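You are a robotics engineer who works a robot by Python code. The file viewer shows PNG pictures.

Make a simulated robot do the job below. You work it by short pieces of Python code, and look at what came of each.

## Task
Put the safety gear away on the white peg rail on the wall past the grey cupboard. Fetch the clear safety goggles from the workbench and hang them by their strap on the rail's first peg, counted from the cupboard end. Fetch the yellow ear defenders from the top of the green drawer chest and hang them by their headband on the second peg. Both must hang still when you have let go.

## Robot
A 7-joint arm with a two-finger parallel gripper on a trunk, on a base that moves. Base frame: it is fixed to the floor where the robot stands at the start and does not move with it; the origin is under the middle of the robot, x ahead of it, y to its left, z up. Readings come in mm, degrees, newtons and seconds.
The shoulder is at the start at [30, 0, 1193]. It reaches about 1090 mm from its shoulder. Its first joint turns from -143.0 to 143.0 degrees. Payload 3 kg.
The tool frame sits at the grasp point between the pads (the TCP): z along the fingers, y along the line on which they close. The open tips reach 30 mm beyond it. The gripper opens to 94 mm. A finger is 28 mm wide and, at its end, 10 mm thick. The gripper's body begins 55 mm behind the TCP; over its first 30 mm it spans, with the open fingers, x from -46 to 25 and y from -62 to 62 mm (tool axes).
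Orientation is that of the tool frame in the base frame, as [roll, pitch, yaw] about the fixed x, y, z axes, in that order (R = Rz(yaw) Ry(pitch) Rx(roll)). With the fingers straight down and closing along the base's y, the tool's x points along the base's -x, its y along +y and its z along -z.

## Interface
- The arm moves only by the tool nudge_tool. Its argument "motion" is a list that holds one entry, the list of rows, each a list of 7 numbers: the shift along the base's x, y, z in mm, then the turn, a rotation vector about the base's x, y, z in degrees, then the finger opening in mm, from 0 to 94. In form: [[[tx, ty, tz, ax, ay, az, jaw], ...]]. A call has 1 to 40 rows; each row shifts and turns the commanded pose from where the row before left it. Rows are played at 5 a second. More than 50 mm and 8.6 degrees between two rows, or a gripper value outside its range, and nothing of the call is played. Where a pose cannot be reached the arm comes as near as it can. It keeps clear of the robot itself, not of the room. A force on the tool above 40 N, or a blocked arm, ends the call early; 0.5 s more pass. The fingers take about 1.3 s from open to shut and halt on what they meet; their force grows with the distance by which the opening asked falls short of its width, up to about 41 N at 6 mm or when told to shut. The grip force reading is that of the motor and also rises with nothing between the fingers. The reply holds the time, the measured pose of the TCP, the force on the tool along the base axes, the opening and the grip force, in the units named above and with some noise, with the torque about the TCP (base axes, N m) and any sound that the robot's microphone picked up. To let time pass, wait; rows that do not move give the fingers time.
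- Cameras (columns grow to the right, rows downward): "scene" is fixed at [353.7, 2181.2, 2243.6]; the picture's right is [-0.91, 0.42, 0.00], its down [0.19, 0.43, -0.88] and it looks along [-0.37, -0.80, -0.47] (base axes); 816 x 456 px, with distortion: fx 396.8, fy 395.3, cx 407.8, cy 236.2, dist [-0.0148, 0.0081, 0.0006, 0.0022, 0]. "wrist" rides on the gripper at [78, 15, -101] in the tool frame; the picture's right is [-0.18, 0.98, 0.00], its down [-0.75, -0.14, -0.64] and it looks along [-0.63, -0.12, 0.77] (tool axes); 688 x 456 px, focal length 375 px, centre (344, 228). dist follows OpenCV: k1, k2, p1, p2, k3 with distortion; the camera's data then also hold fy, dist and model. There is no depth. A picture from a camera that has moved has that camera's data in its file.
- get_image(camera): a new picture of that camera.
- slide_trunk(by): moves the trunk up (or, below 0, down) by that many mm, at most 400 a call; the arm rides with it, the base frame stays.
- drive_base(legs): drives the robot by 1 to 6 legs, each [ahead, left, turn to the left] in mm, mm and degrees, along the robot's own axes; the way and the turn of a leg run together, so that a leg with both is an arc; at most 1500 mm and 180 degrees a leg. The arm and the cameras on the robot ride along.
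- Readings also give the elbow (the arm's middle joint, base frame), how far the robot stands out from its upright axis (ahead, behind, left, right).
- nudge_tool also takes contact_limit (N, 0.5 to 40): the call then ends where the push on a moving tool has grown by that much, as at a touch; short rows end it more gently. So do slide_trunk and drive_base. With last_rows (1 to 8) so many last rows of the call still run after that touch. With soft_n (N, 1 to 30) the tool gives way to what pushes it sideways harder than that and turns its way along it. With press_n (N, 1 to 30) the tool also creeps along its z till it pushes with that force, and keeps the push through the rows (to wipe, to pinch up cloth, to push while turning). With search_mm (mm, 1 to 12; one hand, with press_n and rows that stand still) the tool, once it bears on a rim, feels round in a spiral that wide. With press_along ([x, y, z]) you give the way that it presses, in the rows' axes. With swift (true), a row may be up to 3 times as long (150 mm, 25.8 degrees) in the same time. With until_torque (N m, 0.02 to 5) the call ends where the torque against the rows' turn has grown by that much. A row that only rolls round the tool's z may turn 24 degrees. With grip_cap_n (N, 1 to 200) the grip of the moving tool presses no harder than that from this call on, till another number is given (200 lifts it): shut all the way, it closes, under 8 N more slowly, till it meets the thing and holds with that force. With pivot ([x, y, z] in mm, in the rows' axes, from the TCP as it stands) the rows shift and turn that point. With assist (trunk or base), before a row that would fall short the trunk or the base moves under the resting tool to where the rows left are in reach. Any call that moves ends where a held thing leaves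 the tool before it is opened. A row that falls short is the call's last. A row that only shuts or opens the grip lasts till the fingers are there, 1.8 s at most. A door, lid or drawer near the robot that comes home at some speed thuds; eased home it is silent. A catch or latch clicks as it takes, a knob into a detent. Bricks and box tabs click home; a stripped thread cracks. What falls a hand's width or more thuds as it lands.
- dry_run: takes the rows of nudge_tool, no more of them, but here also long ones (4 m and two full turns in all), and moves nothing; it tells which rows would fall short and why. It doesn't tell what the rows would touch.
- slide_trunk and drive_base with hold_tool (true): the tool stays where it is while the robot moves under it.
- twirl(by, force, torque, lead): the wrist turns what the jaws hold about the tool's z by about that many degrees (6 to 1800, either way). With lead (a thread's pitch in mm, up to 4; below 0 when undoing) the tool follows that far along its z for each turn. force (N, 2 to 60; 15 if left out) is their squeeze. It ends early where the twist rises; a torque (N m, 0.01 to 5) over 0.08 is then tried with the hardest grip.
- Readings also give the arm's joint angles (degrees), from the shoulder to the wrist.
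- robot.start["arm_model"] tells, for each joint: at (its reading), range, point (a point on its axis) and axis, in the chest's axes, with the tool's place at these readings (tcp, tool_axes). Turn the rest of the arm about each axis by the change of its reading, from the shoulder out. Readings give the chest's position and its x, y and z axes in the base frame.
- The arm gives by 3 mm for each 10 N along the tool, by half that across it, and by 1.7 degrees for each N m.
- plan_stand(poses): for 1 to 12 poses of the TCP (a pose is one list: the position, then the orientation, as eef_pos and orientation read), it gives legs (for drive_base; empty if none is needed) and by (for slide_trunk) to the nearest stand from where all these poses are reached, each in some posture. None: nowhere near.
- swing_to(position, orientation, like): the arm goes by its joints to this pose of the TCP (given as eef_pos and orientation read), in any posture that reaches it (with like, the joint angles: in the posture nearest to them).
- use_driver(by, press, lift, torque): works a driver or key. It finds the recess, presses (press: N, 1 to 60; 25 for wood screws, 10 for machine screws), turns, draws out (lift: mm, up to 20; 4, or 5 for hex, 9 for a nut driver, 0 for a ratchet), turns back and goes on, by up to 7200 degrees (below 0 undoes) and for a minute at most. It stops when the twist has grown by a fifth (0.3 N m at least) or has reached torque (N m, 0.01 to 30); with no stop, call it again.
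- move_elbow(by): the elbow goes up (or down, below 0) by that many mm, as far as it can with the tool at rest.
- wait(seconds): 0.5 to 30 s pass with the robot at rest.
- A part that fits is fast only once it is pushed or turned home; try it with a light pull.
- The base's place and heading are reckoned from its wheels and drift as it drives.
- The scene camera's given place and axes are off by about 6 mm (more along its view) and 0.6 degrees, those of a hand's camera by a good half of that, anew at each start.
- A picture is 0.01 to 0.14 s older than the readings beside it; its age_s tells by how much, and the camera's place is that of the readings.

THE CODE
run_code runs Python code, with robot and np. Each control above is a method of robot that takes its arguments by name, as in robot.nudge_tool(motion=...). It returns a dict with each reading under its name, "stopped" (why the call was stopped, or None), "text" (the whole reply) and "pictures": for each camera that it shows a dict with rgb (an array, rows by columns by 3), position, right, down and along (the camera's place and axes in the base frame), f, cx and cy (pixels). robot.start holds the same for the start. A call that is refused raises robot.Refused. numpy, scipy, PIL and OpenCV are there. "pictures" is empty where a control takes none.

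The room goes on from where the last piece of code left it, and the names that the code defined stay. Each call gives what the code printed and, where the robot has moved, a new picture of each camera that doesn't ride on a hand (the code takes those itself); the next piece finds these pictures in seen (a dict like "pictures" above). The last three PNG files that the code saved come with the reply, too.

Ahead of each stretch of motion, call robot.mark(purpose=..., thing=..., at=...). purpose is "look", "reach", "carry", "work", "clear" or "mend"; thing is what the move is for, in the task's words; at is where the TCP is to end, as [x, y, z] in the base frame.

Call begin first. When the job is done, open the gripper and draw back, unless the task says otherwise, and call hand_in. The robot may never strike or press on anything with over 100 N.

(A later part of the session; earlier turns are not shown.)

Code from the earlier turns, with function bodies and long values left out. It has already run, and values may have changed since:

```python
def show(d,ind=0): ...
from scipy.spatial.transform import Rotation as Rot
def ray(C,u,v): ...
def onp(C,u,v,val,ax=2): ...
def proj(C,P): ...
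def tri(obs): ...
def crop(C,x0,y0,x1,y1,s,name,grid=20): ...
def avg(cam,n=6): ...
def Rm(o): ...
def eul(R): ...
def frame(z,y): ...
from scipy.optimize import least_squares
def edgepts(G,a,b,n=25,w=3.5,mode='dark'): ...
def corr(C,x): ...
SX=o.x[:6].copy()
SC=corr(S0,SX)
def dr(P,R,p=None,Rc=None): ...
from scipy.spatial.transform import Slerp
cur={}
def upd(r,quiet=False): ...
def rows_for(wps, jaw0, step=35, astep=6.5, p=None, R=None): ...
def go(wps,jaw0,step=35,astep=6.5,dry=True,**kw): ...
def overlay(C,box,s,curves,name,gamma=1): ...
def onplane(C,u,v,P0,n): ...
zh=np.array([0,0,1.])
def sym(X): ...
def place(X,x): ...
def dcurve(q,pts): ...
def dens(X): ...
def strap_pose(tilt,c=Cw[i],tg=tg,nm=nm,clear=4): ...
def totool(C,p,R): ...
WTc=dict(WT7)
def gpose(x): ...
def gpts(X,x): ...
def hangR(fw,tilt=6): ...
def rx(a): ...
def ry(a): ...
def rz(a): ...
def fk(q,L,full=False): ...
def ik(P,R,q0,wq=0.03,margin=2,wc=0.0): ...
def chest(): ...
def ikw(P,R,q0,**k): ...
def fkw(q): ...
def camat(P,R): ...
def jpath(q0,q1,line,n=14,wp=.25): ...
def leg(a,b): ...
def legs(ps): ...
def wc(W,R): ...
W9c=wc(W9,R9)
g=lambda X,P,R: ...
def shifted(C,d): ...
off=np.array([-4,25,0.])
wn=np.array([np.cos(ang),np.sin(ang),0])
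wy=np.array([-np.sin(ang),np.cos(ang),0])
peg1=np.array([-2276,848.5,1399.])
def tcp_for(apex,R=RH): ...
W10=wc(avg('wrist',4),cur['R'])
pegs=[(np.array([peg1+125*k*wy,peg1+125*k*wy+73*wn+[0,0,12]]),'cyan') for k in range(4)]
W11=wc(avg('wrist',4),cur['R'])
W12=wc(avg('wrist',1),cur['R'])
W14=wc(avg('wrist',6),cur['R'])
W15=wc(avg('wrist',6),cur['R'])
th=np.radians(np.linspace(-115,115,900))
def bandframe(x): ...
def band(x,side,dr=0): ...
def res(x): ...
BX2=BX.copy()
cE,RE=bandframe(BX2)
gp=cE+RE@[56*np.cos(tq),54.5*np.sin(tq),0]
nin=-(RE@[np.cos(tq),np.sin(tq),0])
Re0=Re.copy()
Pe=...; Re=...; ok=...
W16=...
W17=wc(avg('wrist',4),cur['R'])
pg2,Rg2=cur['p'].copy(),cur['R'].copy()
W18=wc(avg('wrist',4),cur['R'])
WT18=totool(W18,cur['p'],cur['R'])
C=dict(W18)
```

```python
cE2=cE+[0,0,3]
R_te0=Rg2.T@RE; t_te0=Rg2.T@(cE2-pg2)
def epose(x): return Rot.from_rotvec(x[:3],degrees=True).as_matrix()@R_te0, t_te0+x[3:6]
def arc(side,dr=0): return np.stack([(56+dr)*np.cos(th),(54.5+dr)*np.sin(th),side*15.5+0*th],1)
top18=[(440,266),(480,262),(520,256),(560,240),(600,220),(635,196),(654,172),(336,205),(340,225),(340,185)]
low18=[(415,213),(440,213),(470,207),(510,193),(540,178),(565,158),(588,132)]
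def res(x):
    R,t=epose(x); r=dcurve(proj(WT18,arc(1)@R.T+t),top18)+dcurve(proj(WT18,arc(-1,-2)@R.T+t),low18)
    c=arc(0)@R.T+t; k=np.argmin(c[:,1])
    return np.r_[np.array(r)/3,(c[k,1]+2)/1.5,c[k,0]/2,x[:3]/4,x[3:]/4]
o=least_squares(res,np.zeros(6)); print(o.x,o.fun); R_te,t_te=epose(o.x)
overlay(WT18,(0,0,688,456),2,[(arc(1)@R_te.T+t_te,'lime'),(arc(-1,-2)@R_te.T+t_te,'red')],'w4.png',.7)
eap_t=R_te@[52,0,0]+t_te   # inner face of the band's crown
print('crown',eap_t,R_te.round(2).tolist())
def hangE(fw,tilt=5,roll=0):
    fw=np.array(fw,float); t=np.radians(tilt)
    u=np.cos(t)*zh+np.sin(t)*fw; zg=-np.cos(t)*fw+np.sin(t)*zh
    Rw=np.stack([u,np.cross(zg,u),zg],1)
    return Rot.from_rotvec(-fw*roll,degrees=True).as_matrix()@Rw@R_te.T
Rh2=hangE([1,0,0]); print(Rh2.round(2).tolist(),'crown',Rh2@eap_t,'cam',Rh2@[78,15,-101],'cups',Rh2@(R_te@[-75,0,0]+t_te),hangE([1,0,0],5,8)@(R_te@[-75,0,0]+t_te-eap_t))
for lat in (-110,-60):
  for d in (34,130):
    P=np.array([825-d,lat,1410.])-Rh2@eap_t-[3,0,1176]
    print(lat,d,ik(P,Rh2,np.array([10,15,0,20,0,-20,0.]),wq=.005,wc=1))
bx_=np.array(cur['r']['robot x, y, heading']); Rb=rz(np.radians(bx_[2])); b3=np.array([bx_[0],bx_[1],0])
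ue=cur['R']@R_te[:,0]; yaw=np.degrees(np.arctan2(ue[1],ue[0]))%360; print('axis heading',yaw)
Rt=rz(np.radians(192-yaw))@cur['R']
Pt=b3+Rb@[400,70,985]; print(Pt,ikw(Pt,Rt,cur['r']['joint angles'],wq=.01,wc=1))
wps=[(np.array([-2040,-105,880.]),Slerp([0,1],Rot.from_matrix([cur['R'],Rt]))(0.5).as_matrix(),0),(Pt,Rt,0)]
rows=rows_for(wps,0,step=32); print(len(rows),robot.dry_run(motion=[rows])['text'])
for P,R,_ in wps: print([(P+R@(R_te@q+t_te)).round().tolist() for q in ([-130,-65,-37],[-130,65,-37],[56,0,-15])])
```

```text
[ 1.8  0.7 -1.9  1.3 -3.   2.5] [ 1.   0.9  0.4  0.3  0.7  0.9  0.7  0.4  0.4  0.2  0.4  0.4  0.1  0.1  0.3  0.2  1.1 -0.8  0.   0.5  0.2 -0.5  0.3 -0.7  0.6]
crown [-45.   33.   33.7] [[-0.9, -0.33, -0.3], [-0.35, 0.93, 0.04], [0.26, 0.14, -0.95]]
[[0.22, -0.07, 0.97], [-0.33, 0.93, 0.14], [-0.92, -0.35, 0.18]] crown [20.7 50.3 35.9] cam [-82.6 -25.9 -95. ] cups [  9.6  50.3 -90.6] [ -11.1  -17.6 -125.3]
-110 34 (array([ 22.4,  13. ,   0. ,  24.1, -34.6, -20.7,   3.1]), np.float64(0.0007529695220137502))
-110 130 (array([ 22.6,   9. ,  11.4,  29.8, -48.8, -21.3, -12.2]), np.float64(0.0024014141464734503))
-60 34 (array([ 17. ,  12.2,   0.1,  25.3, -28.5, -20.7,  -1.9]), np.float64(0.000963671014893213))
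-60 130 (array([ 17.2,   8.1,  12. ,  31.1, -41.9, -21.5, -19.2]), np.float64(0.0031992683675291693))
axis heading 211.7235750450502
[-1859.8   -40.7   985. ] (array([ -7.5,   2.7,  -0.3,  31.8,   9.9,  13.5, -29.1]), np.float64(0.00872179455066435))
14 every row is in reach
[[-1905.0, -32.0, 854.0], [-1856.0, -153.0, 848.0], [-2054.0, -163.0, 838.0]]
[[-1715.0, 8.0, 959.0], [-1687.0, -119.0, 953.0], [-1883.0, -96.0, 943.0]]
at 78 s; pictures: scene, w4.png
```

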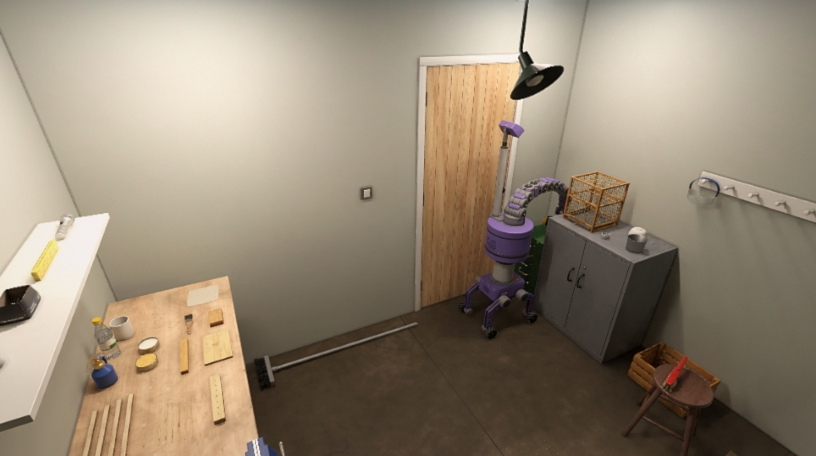

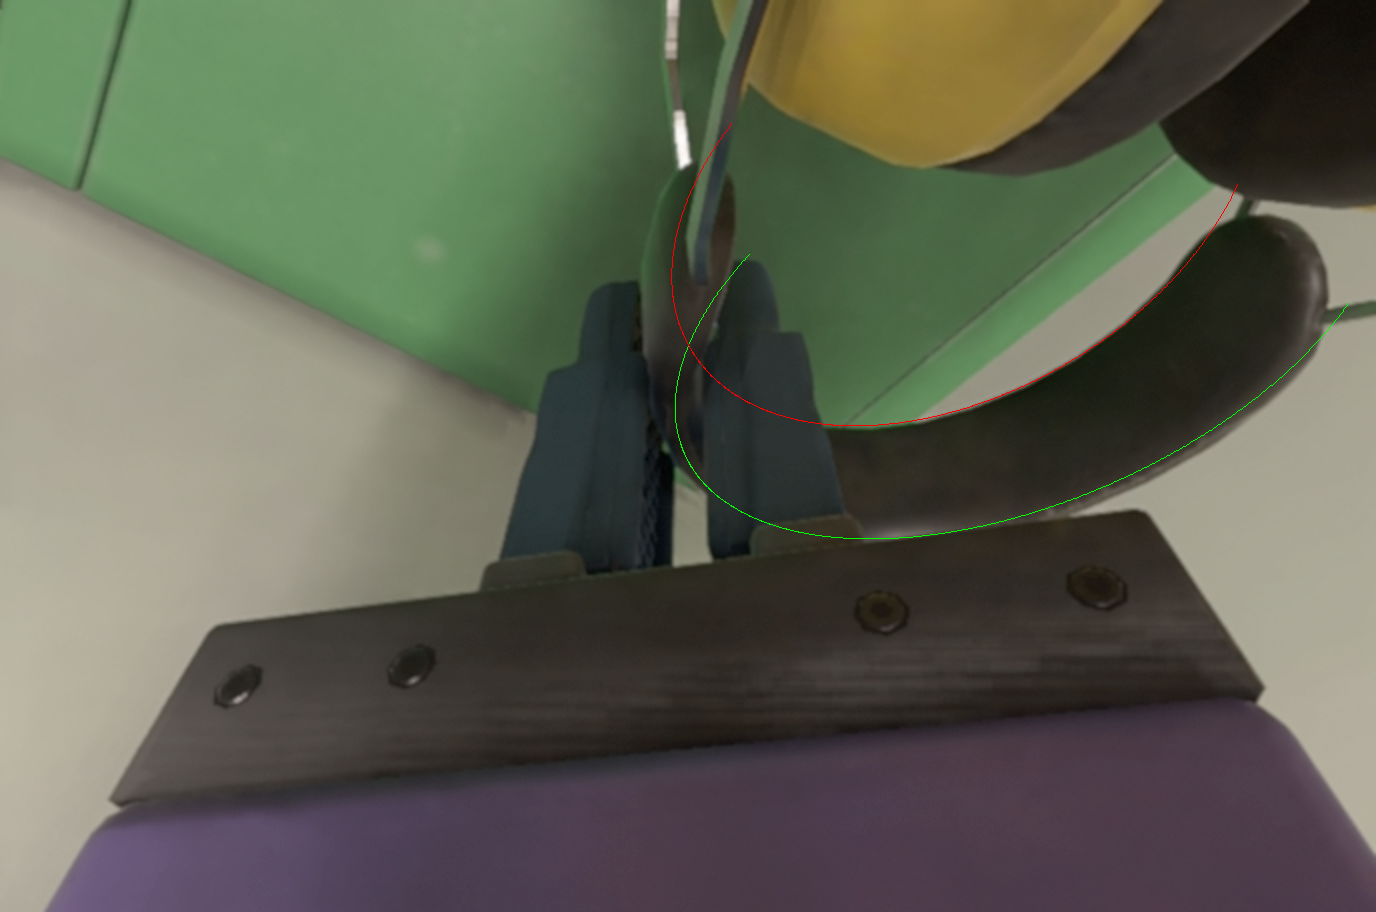

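```python
Pt=b3+Rb@[378,70,990]
wps=[(np.array([-2030,-105,885.]),Slerp([0,1],Rot.from_matrix([cur['R'],Rt]))(0.5).as_matrix(),0),(Pt,Rt,0)]
robot.mark(purpose='carry',thing='yellow ear defenders to the second peg',at=[-2225,1025,1375])
r=go(wps,0,step=32)
if r and r['stopped'] is None and r['gripper_width']>10:
    upd(robot.slide_trunk(by=180))
    b0=list(cur['r']['robot x, y, heading']); b0[2]%=360
    lg=legs([b0,[-1452,885,182]]); print(lg)
    upd(robot.drive_base(legs=lg))
W19=wc(avg('wrist',3),cur['R']); WT19=totool(W19,cur['p'],cur['R'])
overlay(WT19,(0,0,688,456),2,[(arc(1)@R_te.T+t_te,'lime'),(arc(-1,-2)@R_te.T+t_te,'red')],'w4.png',.7)
S7=corr(avg('scene',12),SX); C=dict(S7); C['rgb']=(255*(S7['rgb']/255.)**0.6).astype(np.uint8)
crop(C,500,320,700,456,7,'b.png',10); crop(S7,590,140,780,280,7,'a.png',10)
```

```text
clock: 81.6 | eef_pos: [-1833.2, -39.2, 992.1] | orientation: [176.2, 6.0, 31.9] | ft_force: [0.1, -0.4, -2.0] | torque: [0.08, 0.22, -0.01] | gripper_width: 13.4 | grip_force: 38.3 | joint angles: [-8.2, 1.1, 2.4, 33.0, 1.6, 13.4, -22.6] | elbow: [-1682.0, 29.2, 1399.5] | joints allow a turn about the tool's z of: [150.0, -190.0] | trunk travel left (down, up): [-3.0, 387.0] | robot x, y, heading: [-1464.0, 50.1, -177.0] | stands out: [418.0, 296.0, 271.0, 254.0] | chest position: [-1467.2, 52.2, 995.7] | chest axes: [[-0.9988, -0.0498, -0.0014], [0.0498, -0.9988, -0.0008], [-0.0014, -0.0009, 1.0]] | stops so far: 1, the hardest at 48 N
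clock: 84.4 | eef_pos: [-1834.3, -38.4, 1171.8] | orientation: [176.1, 6.0, 32.0] | ft_force: [-0.4, 0.7, -2.2] | torque: [0.04, 0.22, 0.01] | gripper_width: 13.4 | grip_force: 38.6 | joint angles: [-8.1, 1.1, 2.6, 33.0, 1.1, 13.5, -22.4] | elbow: [-1680.0, 30.5, 1580.4] | trunk travel left (down, up): [-183.0, 207.0] | robot x, y, heading: [-1464.0, 50.1, -177.0] | stands out: [418.0, 296.0, 271.0, 254.0] | chest position: [-1465.7, 51.0, 1174.0] | chest axes: [[-0.9988, -0.0498, -0.0014], [0.0498, -0.9988, -0.0008], [-0.0014, -0.0009, 1.0]] | stops so far: 1, the hardest at 48 N
[[-48.4, -833.6, -1.0]]
clock: 88.8 | eef_pos: [-1822.4, 806.8, 1171.9] | orientation: [176.1, 6.1, 31.3] | ft_force: [0.8, 0.3, -1.8] | torque: [0.06, 0.2, -0.01] | gripper_width: 13.4 | grip_force: 38.7 | joint angles: [-8.5, 1.1, 2.4, 32.9, 1.3, 13.5, -22.2] | elbow: [-1668.8, 871.7, 1578.8] | trunk travel left (down, up): [-183.0, 207.0] | robot x, y, heading: [-1450.1, 889.9, -177.4] | stands out: [418.0, 295.0, 266.0, 268.0] | chest position: [-1451.7, 896.4, 1174.7] | chest axes: [[-0.9992, -0.0406, -0.0013], [0.0406, -0.9992, 0.0028], [-0.0015, 0.0028, 1.0]] | stops so far: 1, the hardest at 48 N
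at 89 s; pictures: scene, w4.png, b.png, a.png
```

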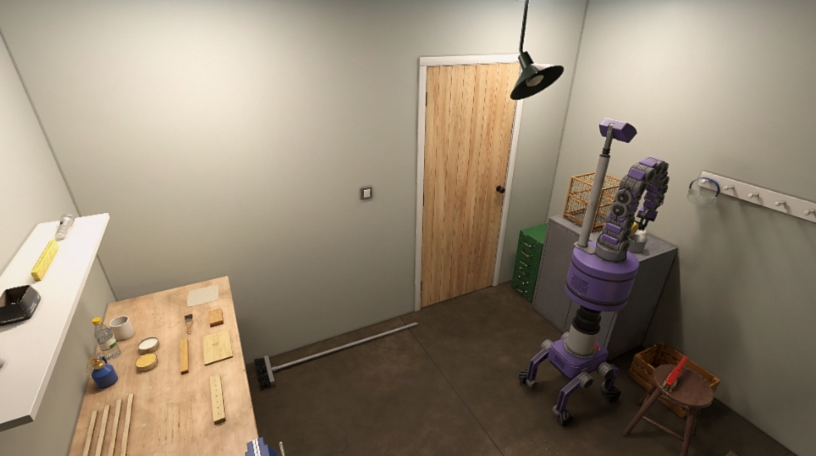

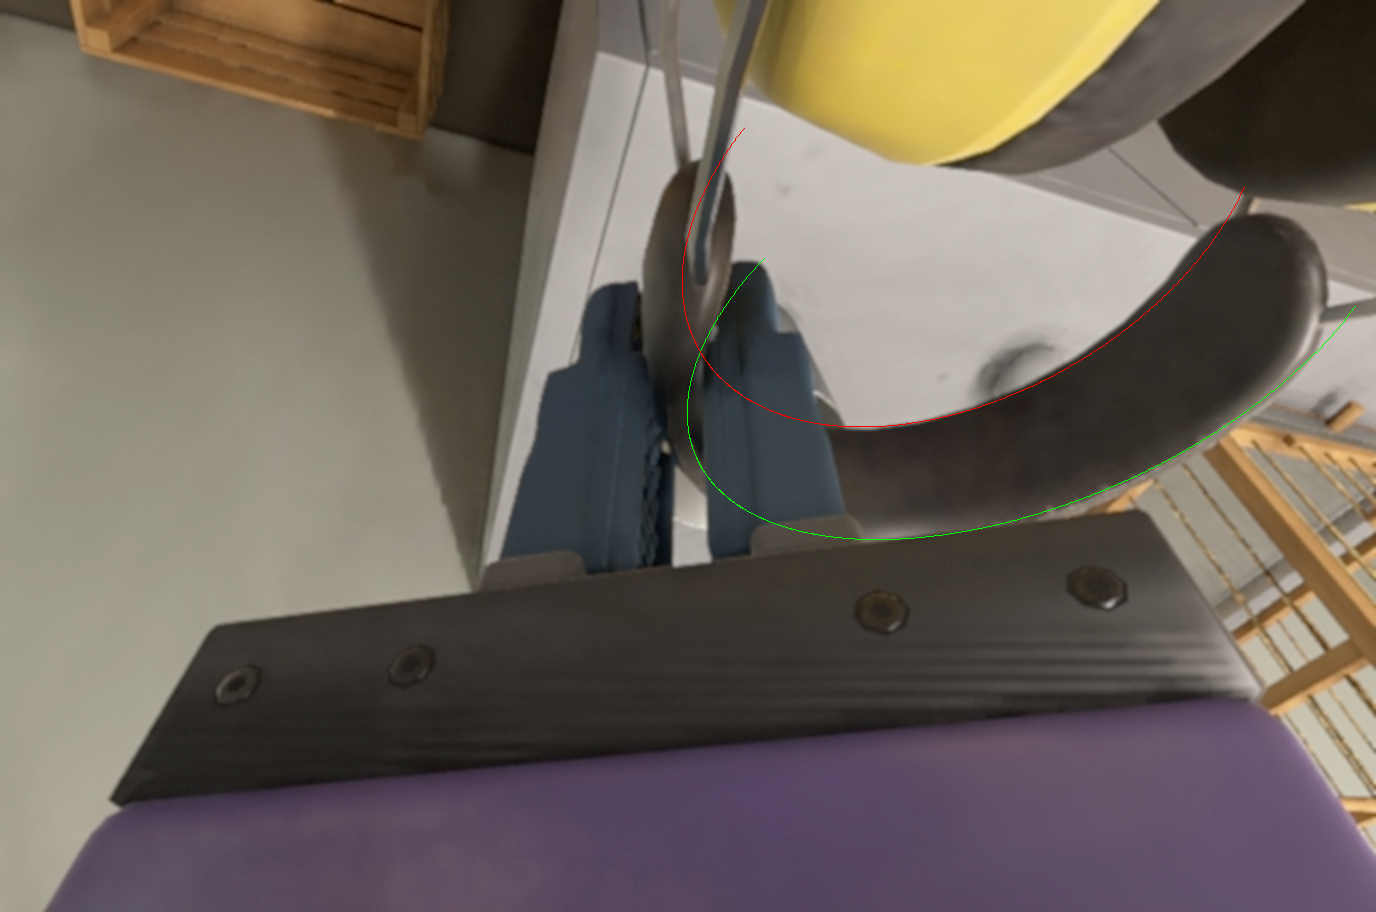

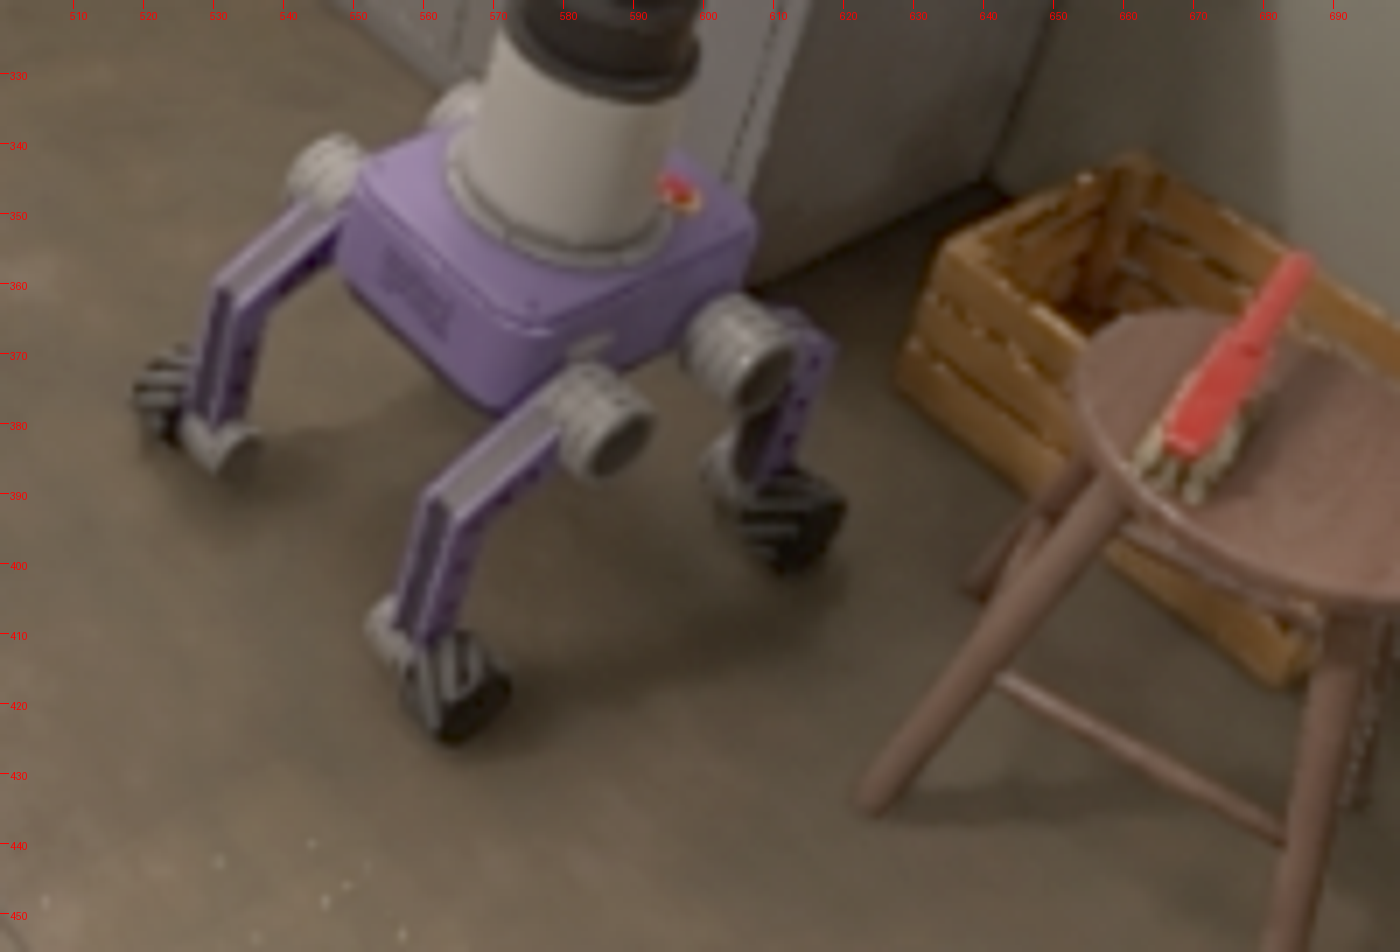

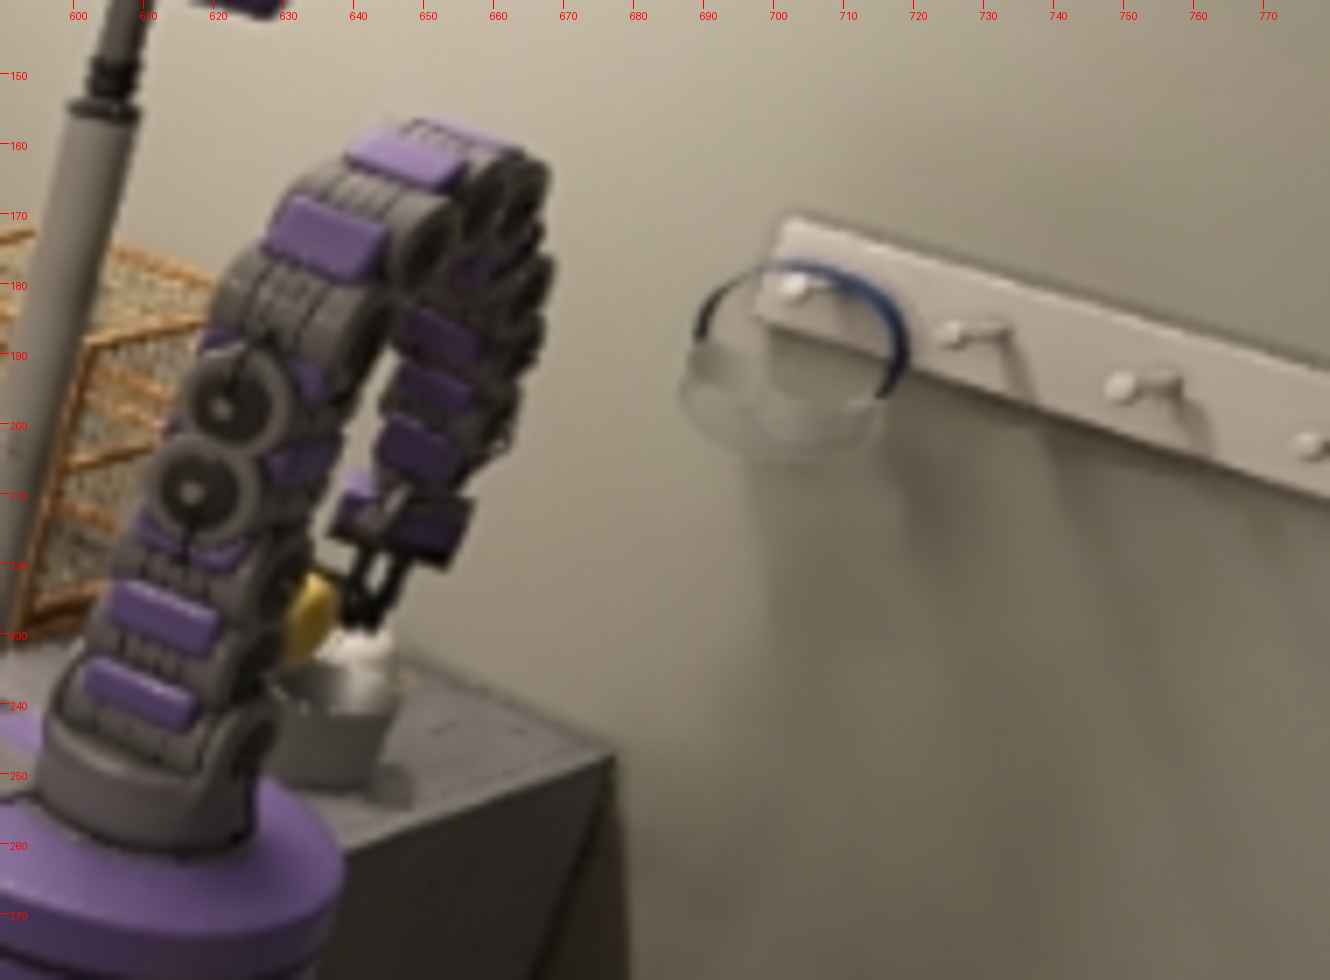

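```python
def basefrom(pf,pr):
    a=onp(SC,*pf,48.5);b=onp(SC,*pr,48.5); return (a+b)/2,np.degrees(np.arctan2(a[1]-b[1],a[0]-b[0]))
print(basefrom((609,389.5),(565,414.5)),basefrom((613.2,395),(566.3,418.7)))
peg2=peg1+125*wy
def tcpE(crown,R): return np.array(crown)-R@eap_t
RE8=hangE(-wn,5,8); RE2=hangE(-wn,5,2)
Ppre=tcpE(peg2+150*wn+22*wy+[0,0,48],RE8); print(Ppre)
qn=np.array(cur['r']['joint angles'])
qp,e=ikw(Ppre,RE8,[20,8,5,30,-35,-20,-10],wq=.01,wc=2); print(qp,e)
pa=cur['p'].copy()
Q=jpath(qn,qp,lambda s: pa+(Ppre-pa)*s,wp=.2)
wps=[]
for k,q in enumerate(Q[1:]):
    p,R,pts=fkw(q); wps.append((p,R,0)); print(q,p,R[:,2].round(2).tolist(),(p+R@(R_te@[-130,0,0]+t_te)))
wps[-1]=(Ppre,RE8,0)
rows=rows_for(wps,0,step=32,astep=6); print(len(rows))
ext=rows_for([(tcpE(peg2+36*wn+22*wy+[0,0,44],RE8),RE8,0),(tcpE(peg2+34*wn+[0,0,5],RE2),RE2,0)],0,p=Ppre,R=RE8)
tx=robot.dry_run(motion=[rows+ext])['text']; print(tx)
if 'every row' in tx:
    upd(robot.nudge_tool(motion=[rows]))
    W20=wc(avg('wrist',4),cur['R']); P20,R20=cur['p'].copy(),cur['R'].copy()
    ee=lambda X,P,R:(X@R_te.T+t_te)@R.T+P
    overlay(W20,(0,0,688,456),2,pegs+[(ee(arc(1),P20,R20),'lime'),(ee(arc(-1,-2),P20,R20),'red')],'w4.png',.8)
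    S8=shifted(corr(avg('scene',12),SX),off); overlay(S8,(650,140,780,240),10,pegs+[(ee(arc(1),P20,R20),'lime'),(ee(arc(-1),P20,R20),'red')],'a.png')
```

```text
(array([-1467. ,  1075.7,    48.5]), np.float64(-176.4915339680366)) (array([-1453.8,  1111.3,    48.5]), np.float64(-178.9440639828249))
[-2113.2  1056.7  1418.5]
[ 25.7   7.3  12.   28.6 -57.7 -18.8 -10.2] 0.005548385782619888
[ -6.    0.4   3.4  33.1  -3.2  11.7 -21.6] [-1842.7   827.3  1188.3] [-0.18, -0.11, -0.98] [-1690.6   806.2  1177. ]
[ -3.4  -0.3   4.4  33.4  -7.7   9.8 -20.9] [-1865.6   843.9  1204.2] [-0.3, -0.11, -0.95] [-1716.1   821.8  1174.6]
[ -0.6  -0.8   5.3  33.6 -12.3   7.9 -20.3] [-1887.6   861.   1221.3] [-0.41, -0.11, -0.91] [-1742.9   837.8  1173.9]
[  2.3  -1.2   6.2  33.8 -16.9   6.  -19.6] [-1909.1   878.3  1239. ] [-0.52, -0.1, -0.85] [-1771.2   854.2  1174.9]
[  5.4  -1.3   7.   33.9 -21.5   3.9 -18.8] [-1930.5   895.7  1256.9] [-0.61, -0.1, -0.79] [-1801.1   870.9  1177.2]
[  8.6  -1.2   7.8  33.9 -26.1   1.7 -18.1] [-1951.9   913.1  1275. ] [-0.7, -0.09, -0.71] [-1832.7   887.8  1181. ]
[ 11.7  -0.9   8.5  33.8 -30.6  -0.6 -17.2] [-1973.6   930.6  1293.2] [-0.77, -0.09, -0.63] [-1865.9   904.9  1186.2]
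[ 14.6  -0.3   9.1  33.6 -35.1  -2.9 -16.4] [-1995.5   948.1  1311.5] [-0.84, -0.1, -0.53] [-1900.7   922.2  1193. ]
[ 17.4   0.5   9.7  33.2 -39.4  -5.4 -15.5] [-2017.7   965.8  1329.8] [-0.9, -0.1, -0.43] [-1936.9   939.7  1201.4]
[ 19.8   1.5  10.2  32.7 -43.5  -8.  -14.5] [-2039.9   983.7  1348.3] [-0.94, -0.12, -0.33] [-1974.3   957.2  1211.5]
[ 21.8   2.8  10.6  31.9 -47.5 -10.6 -13.5] [-2061.6  1001.8  1366.8] [-0.97, -0.13, -0.21] [-2012.3   974.8  1223.4]
[ 23.5   4.2  11.1  30.9 -51.1 -13.3 -12.5] [-2082.   1019.9  1385. ] [-0.98, -0.15, -0.09] [-2049.9   992.2  1237. ]
[ 24.7   5.7  11.6  29.8 -54.5 -16.  -11.3] [-2099.8  1038.3  1402.7] [-0.98, -0.18, 0.03] [-2085.6  1009.6  1252.1]
[ 25.7   7.3  12.   28.6 -57.7 -18.8 -10.2] [-2113.3  1056.8  1418.5] [-0.97, -0.2, 0.16] [-2116.9  1027.   1267.5]
18
every row is in reach
clock: 92.8 | eef_pos: [-2114.2, 1054.5, 1417.2] | orientation: [-72.7, 60.1, 116.6] | ft_force: [0.0, -0.1, -1.0] | torque: [0.06, 0.01, 0.02] | gripper_width: 13.4 | grip_force: 38.8 | joint angles: [11.1, 5.5, 33.3, 26.5, -80.7, -10.4, -20.6] | elbow: [-1668.5, 1129.6, 1457.1] | joints allow a turn about the tool's z of: [190.0, -210.0] | trunk travel left (down, up): [-183.0, 207.0] | robot x, y, heading: [-1450.2, 889.4, -177.4] | stands out: [687.0, 294.0, 266.0, 318.0] | chest position: [-1454.8, 894.8, 1174.2] | chest axes: [[-0.9992, -0.0407, -0.0019], [0.0407, -0.9992, 0.0013], [-0.002, 0.0012, 1.0]] | stops so far: 1, the hardest at 48 N
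at 93 s; pictures: scene, w4.png, a.png
```

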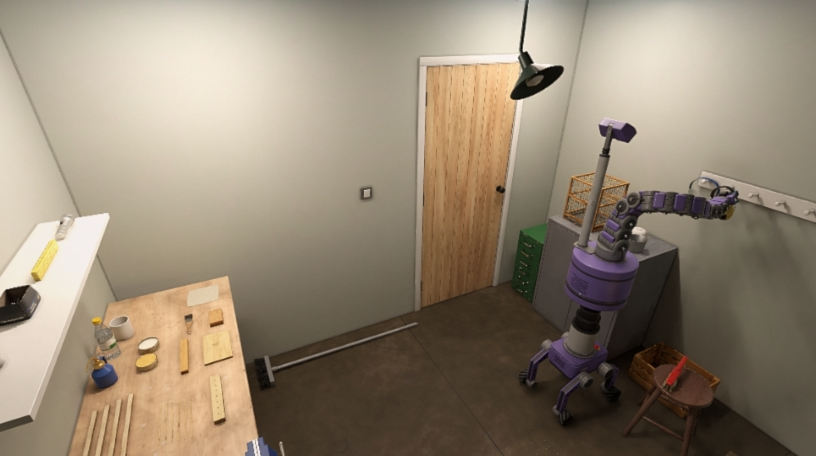

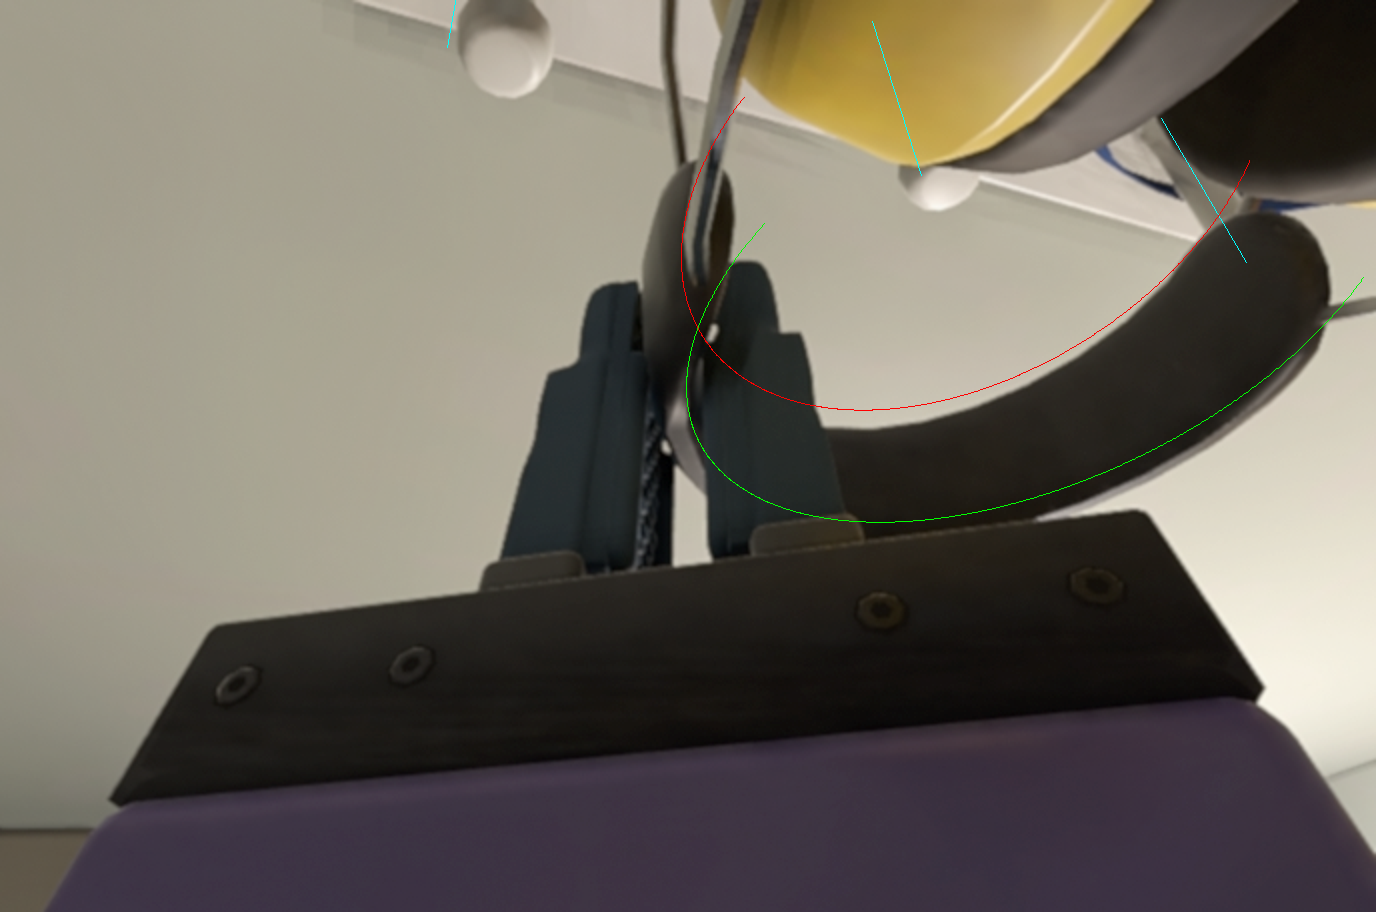

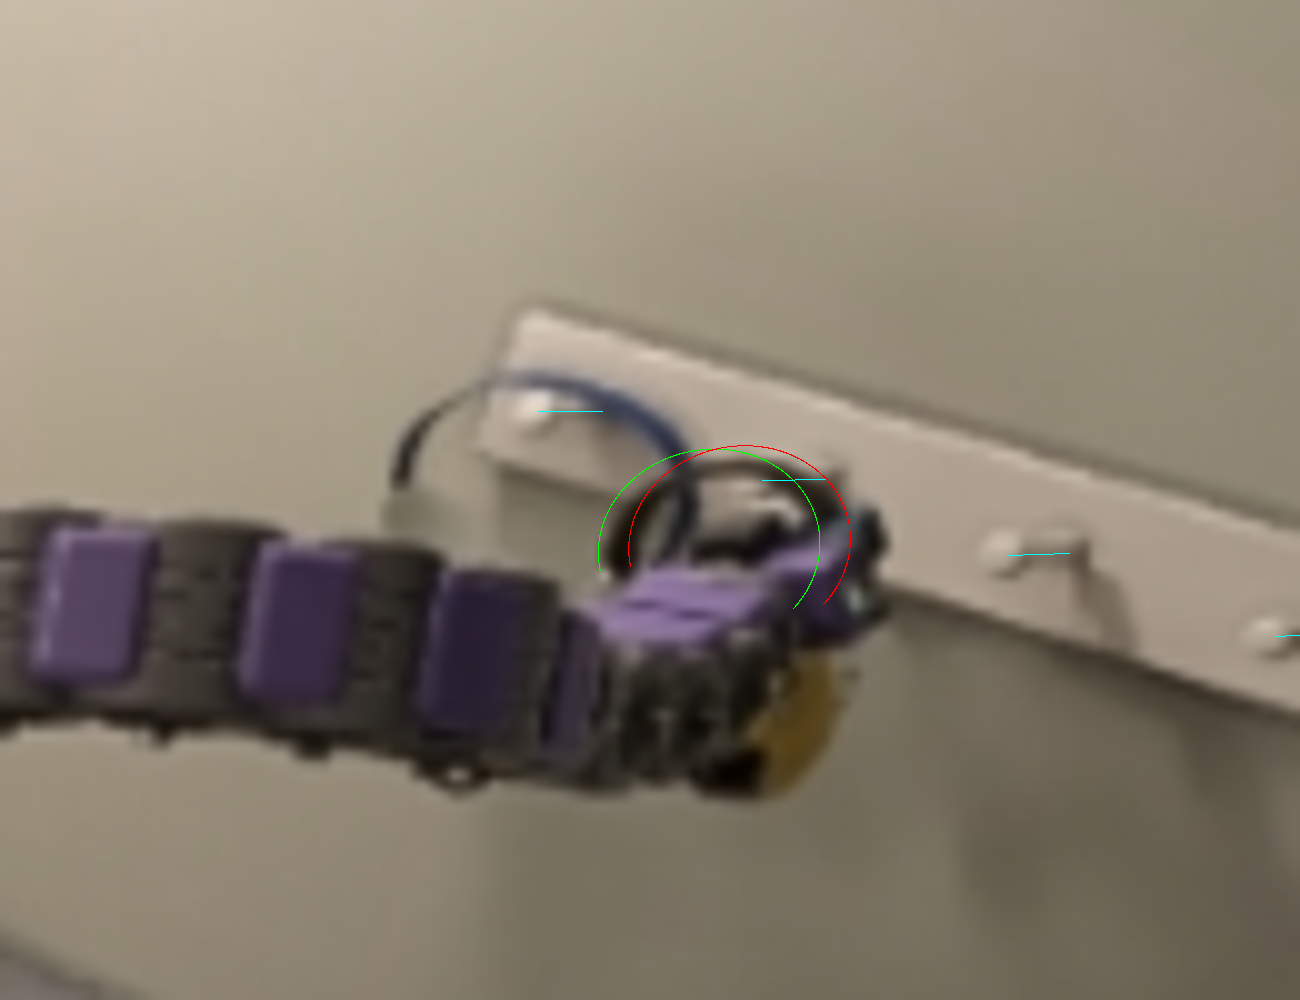

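```python
def toolpose(W):
    A=np.stack([W['right'],W['down'],W['along']],1); Bq=np.stack([WTc['right'],WTc['down'],WTc['along']],1)
    R=Rot.from_matrix(A@Bq.T).as_matrix(); return np.array(W['position'])-R@WTc['position'],R
print('check',toolpose(W11)[0],toolpose(W18)[0])
W21=wc(avg('wrist',4),cur['R']); Pn,Rn=toolpose(W21); print(Pn,P20,np.degrees(Rot.from_matrix(Rn@R20.T).magnitude()))
crop(W21,160,0,688,150,3,'b.png',10)
# knob centres as seen in the earlier pictures
K1=tri([(W10,212.5,116),(W12,272.5,118)]);K2=tri([(W9c,247,233),(W10,122,198),(W12,182.5,185)]);K3=tri([(W9c,187,261),(W10,76,243),(W12,127,228)])
print(K1,K2,K3)
for W,k,wd in ((W12,K1[0],36),(W10,K1[0],45)): print(wd*((k-W['position'])@W['along'])/375)
overlay(W21,(0,0,688,456),2,pegs+[(ee(arc(1),Pn,Rn),'lime'),(ee(arc(-1,-2),Pn,Rn),'red')],'w4.png',.8)
```

```text
check [-2225.5   775.   1372.8] [-2153.4  -132.6   723. ]
[-2113.5  1055.3  1418.4] [-2114.2  1054.5  1417.2] 0.16125694111238545
(array([-2206.1,   853.6,  1409.8]), [1.1878594926193558, 1.187859492619772]) (array([-2211.4,   978. ,  1411. ]), [1.2037223376129507, 1.2026123176542243, 0.055417152522754774]) (array([-2218.8,  1108.9,  1414. ]), [1.4208180965712958, 1.070517149246972, 0.7258245300252024])
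23.196124023971656
22.887604980337002
at 93 s; pictures: b.png, w4.png
```

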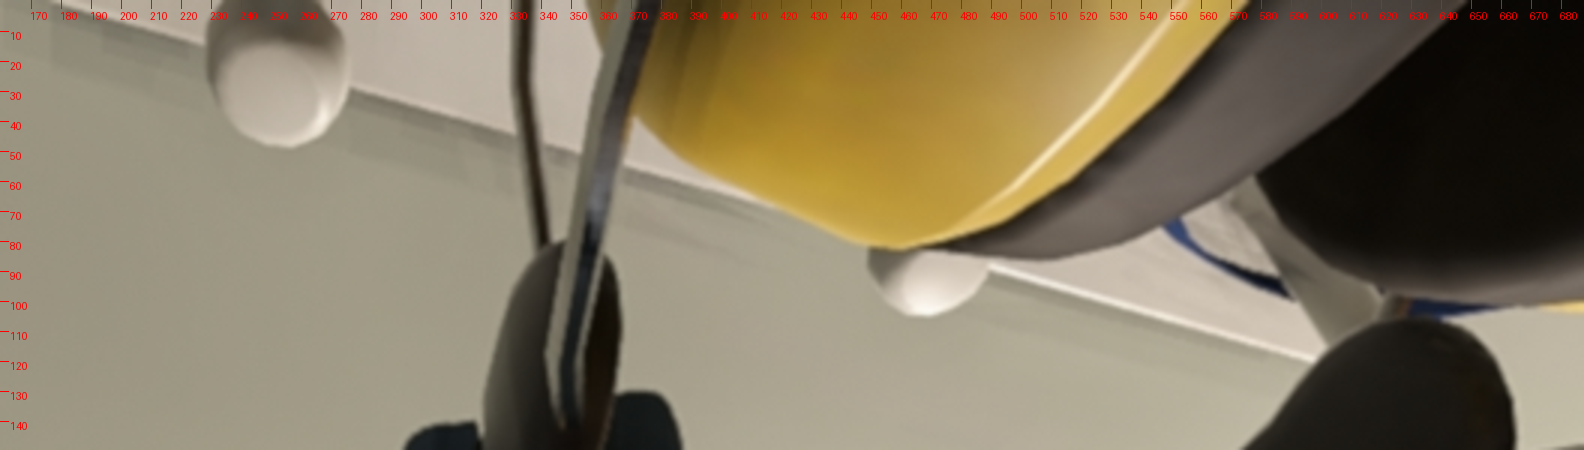

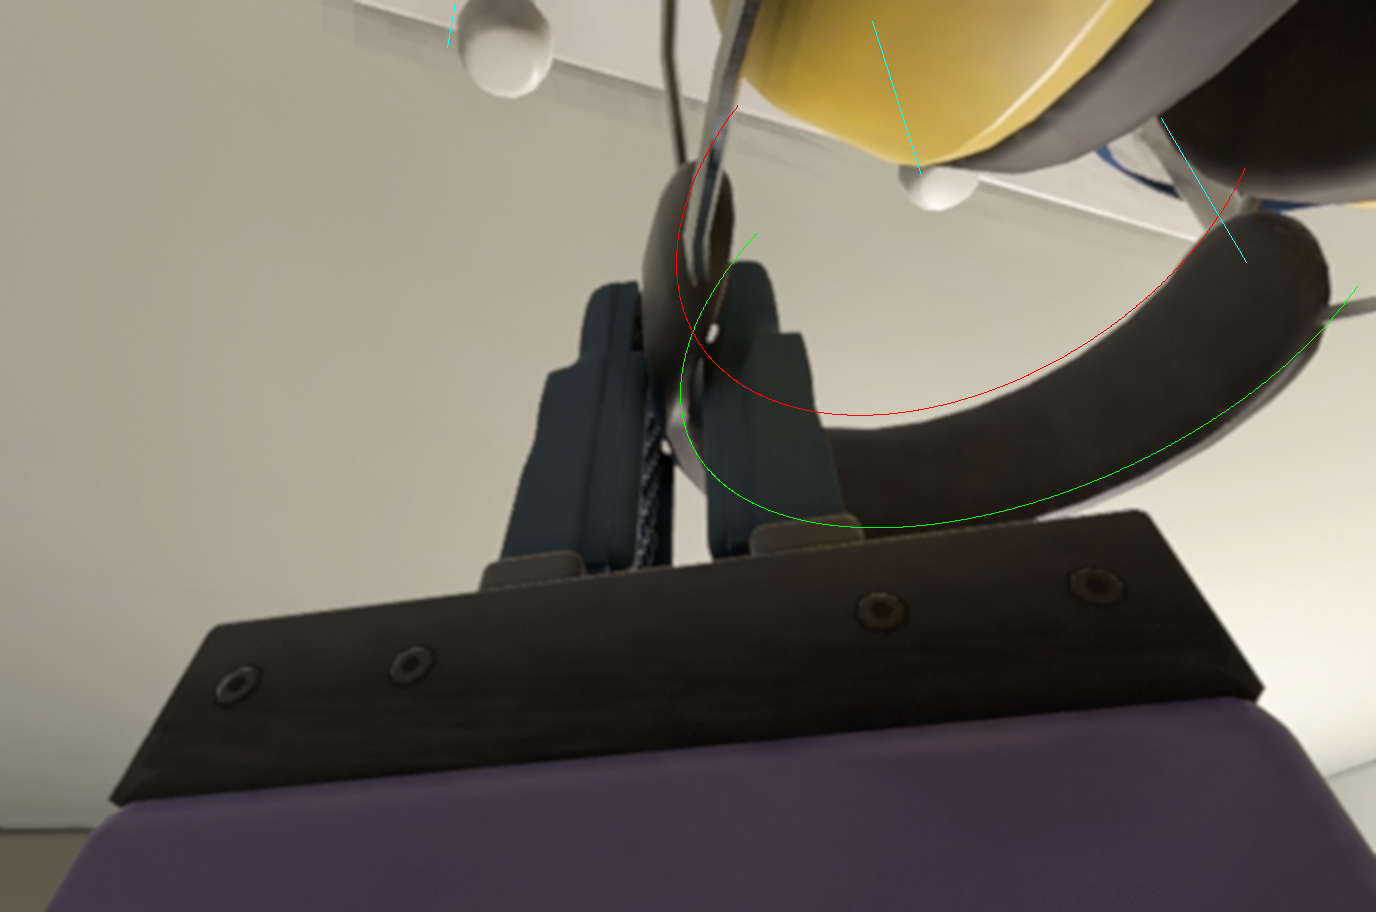

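```python
for z in (1407,1410.5,1414):
    a=onp(W21,252,21,z); b=onp(W21,469,83,z); print(z,a,b,np.linalg.norm(a-b),np.degrees(np.arctan2(-(a-b)[0],(a-b)[1])),47.5*((a-W21['position'])@W21['along'])/375/1.03)
print('board top',[onp(W21,*p,1442.5) for p in [(180,0),(300,35),(490,89),(595,120)]])
for z in (1404,1409): print('peg1',[onp(W21,*p,z) for p in [(580,72),(596,92),(610,110)]])
```

```text
1407 [-2213.  1089.  1407.] [-2206.4   973.6  1407. ] 115.61895567379712 3.281204691013596 20.85897874904492
1410.5 [-2221.5  1088.6  1410.5] [-2214.5   967.8  1410.5] 120.95417437238524 3.281204691013622 21.821513074033437
1414 [-2229.9  1088.2  1414. ] [-2222.7   962.1  1414. ] 126.28939307097349 3.281204691013643 22.78404739902198
board top [array([-2301.8,  1129.2,  1442.5]), array([-2296.3,  1052.4,  1442.5]), array([-2287.7,   895.2,  1442.5]), array([-2279.3,   783. ,  1442.5])]
peg1 [array([-2264.3,   852.2,  1404. ]), array([-2235.3,   858.3,  1404. ]), array([-2212.4,   863.6,  1404. ])]
peg1 [array([-2280.3,   835.3,  1409. ]), array([-2249.4,   841.9,  1409. ]), array([-2224.9,   847.5,  1409. ])]
at 93 s; pictures: none, as the robot has not moved
```

```python
ang=np.radians(3.2); wn=np.array([np.cos(ang),np.sin(ang),0]); wy=np.array([-np.sin(ang),np.cos(ang),0])
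peg2=np.array([-2292,960,1400.5]); Bw=np.stack([wn,wy,zh],1)
pegs=[(np.array([peg2+125*k*wy,peg2+125*k*wy+72*wn+[0,0,12]]),'cyan') for k in (-1,0,1)]
RE8=hangE(-wn,5,8); RE2=hangE(-wn,5,2)
robot.mark(purpose='carry',thing='yellow ear defenders onto the second peg',at=tcpE(peg2+Bw@[33,2,15],RE2).round().tolist())
go([(tcpE(peg2+Bw@[115,15,52],RE8),RE8,0),(tcpE(peg2+Bw@[62,15,49],RE8),RE8,0),(tcpE(peg2+Bw@[38,15,42],RE8),RE8,0)],0,step=13)
print('crown rel',(cur['p']+cur['R']@eap_t-peg2)@Bw)
W22=wc(avg('wrist',4),cur['R']); overlay(W22,(0,0,688,456),2,pegs,'w4.png',.8)
S8=corr(avg('scene',12),SX); overlay(S8,(660,150,790,250),10,[],'a.png',.8)
```

```text
clock: 96.2 | eef_pos: [-2233.9, 1035.2, 1414.3] | orientation: [-71.2, 59.7, 119.6] | ft_force: [-0.3, -1.2, -2.1] | torque: [0.09, 0.03, -0.03] | gripper_width: 13.4 | grip_force: 38.6 | joint angles: [1.7, 12.1, 22.0, 19.6, -71.6, -14.2, -0.2] | elbow: [-1799.7, 1068.7, 1464.6] | joints allow a turn about the tool's z of: [170.0, -180.0] | trunk travel left (down, up): [-183.0, 207.0] | robot x, y, heading: [-1450.1, 889.4, -177.4] | stands out: [811.0, 293.0, 266.0, 278.0] | chest position: [-1455.2, 894.6, 1175.8] | chest axes: [[-0.9992, -0.0406, -0.0029], [0.0406, -0.9992, 0.0009], [-0.003, 0.0008, 1.0]] | stops so far: 1, the hardest at 48 N
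crown rel [42.1 16.9 42.4]
at 96 s; pictures: scene, w4.png, a.png
```

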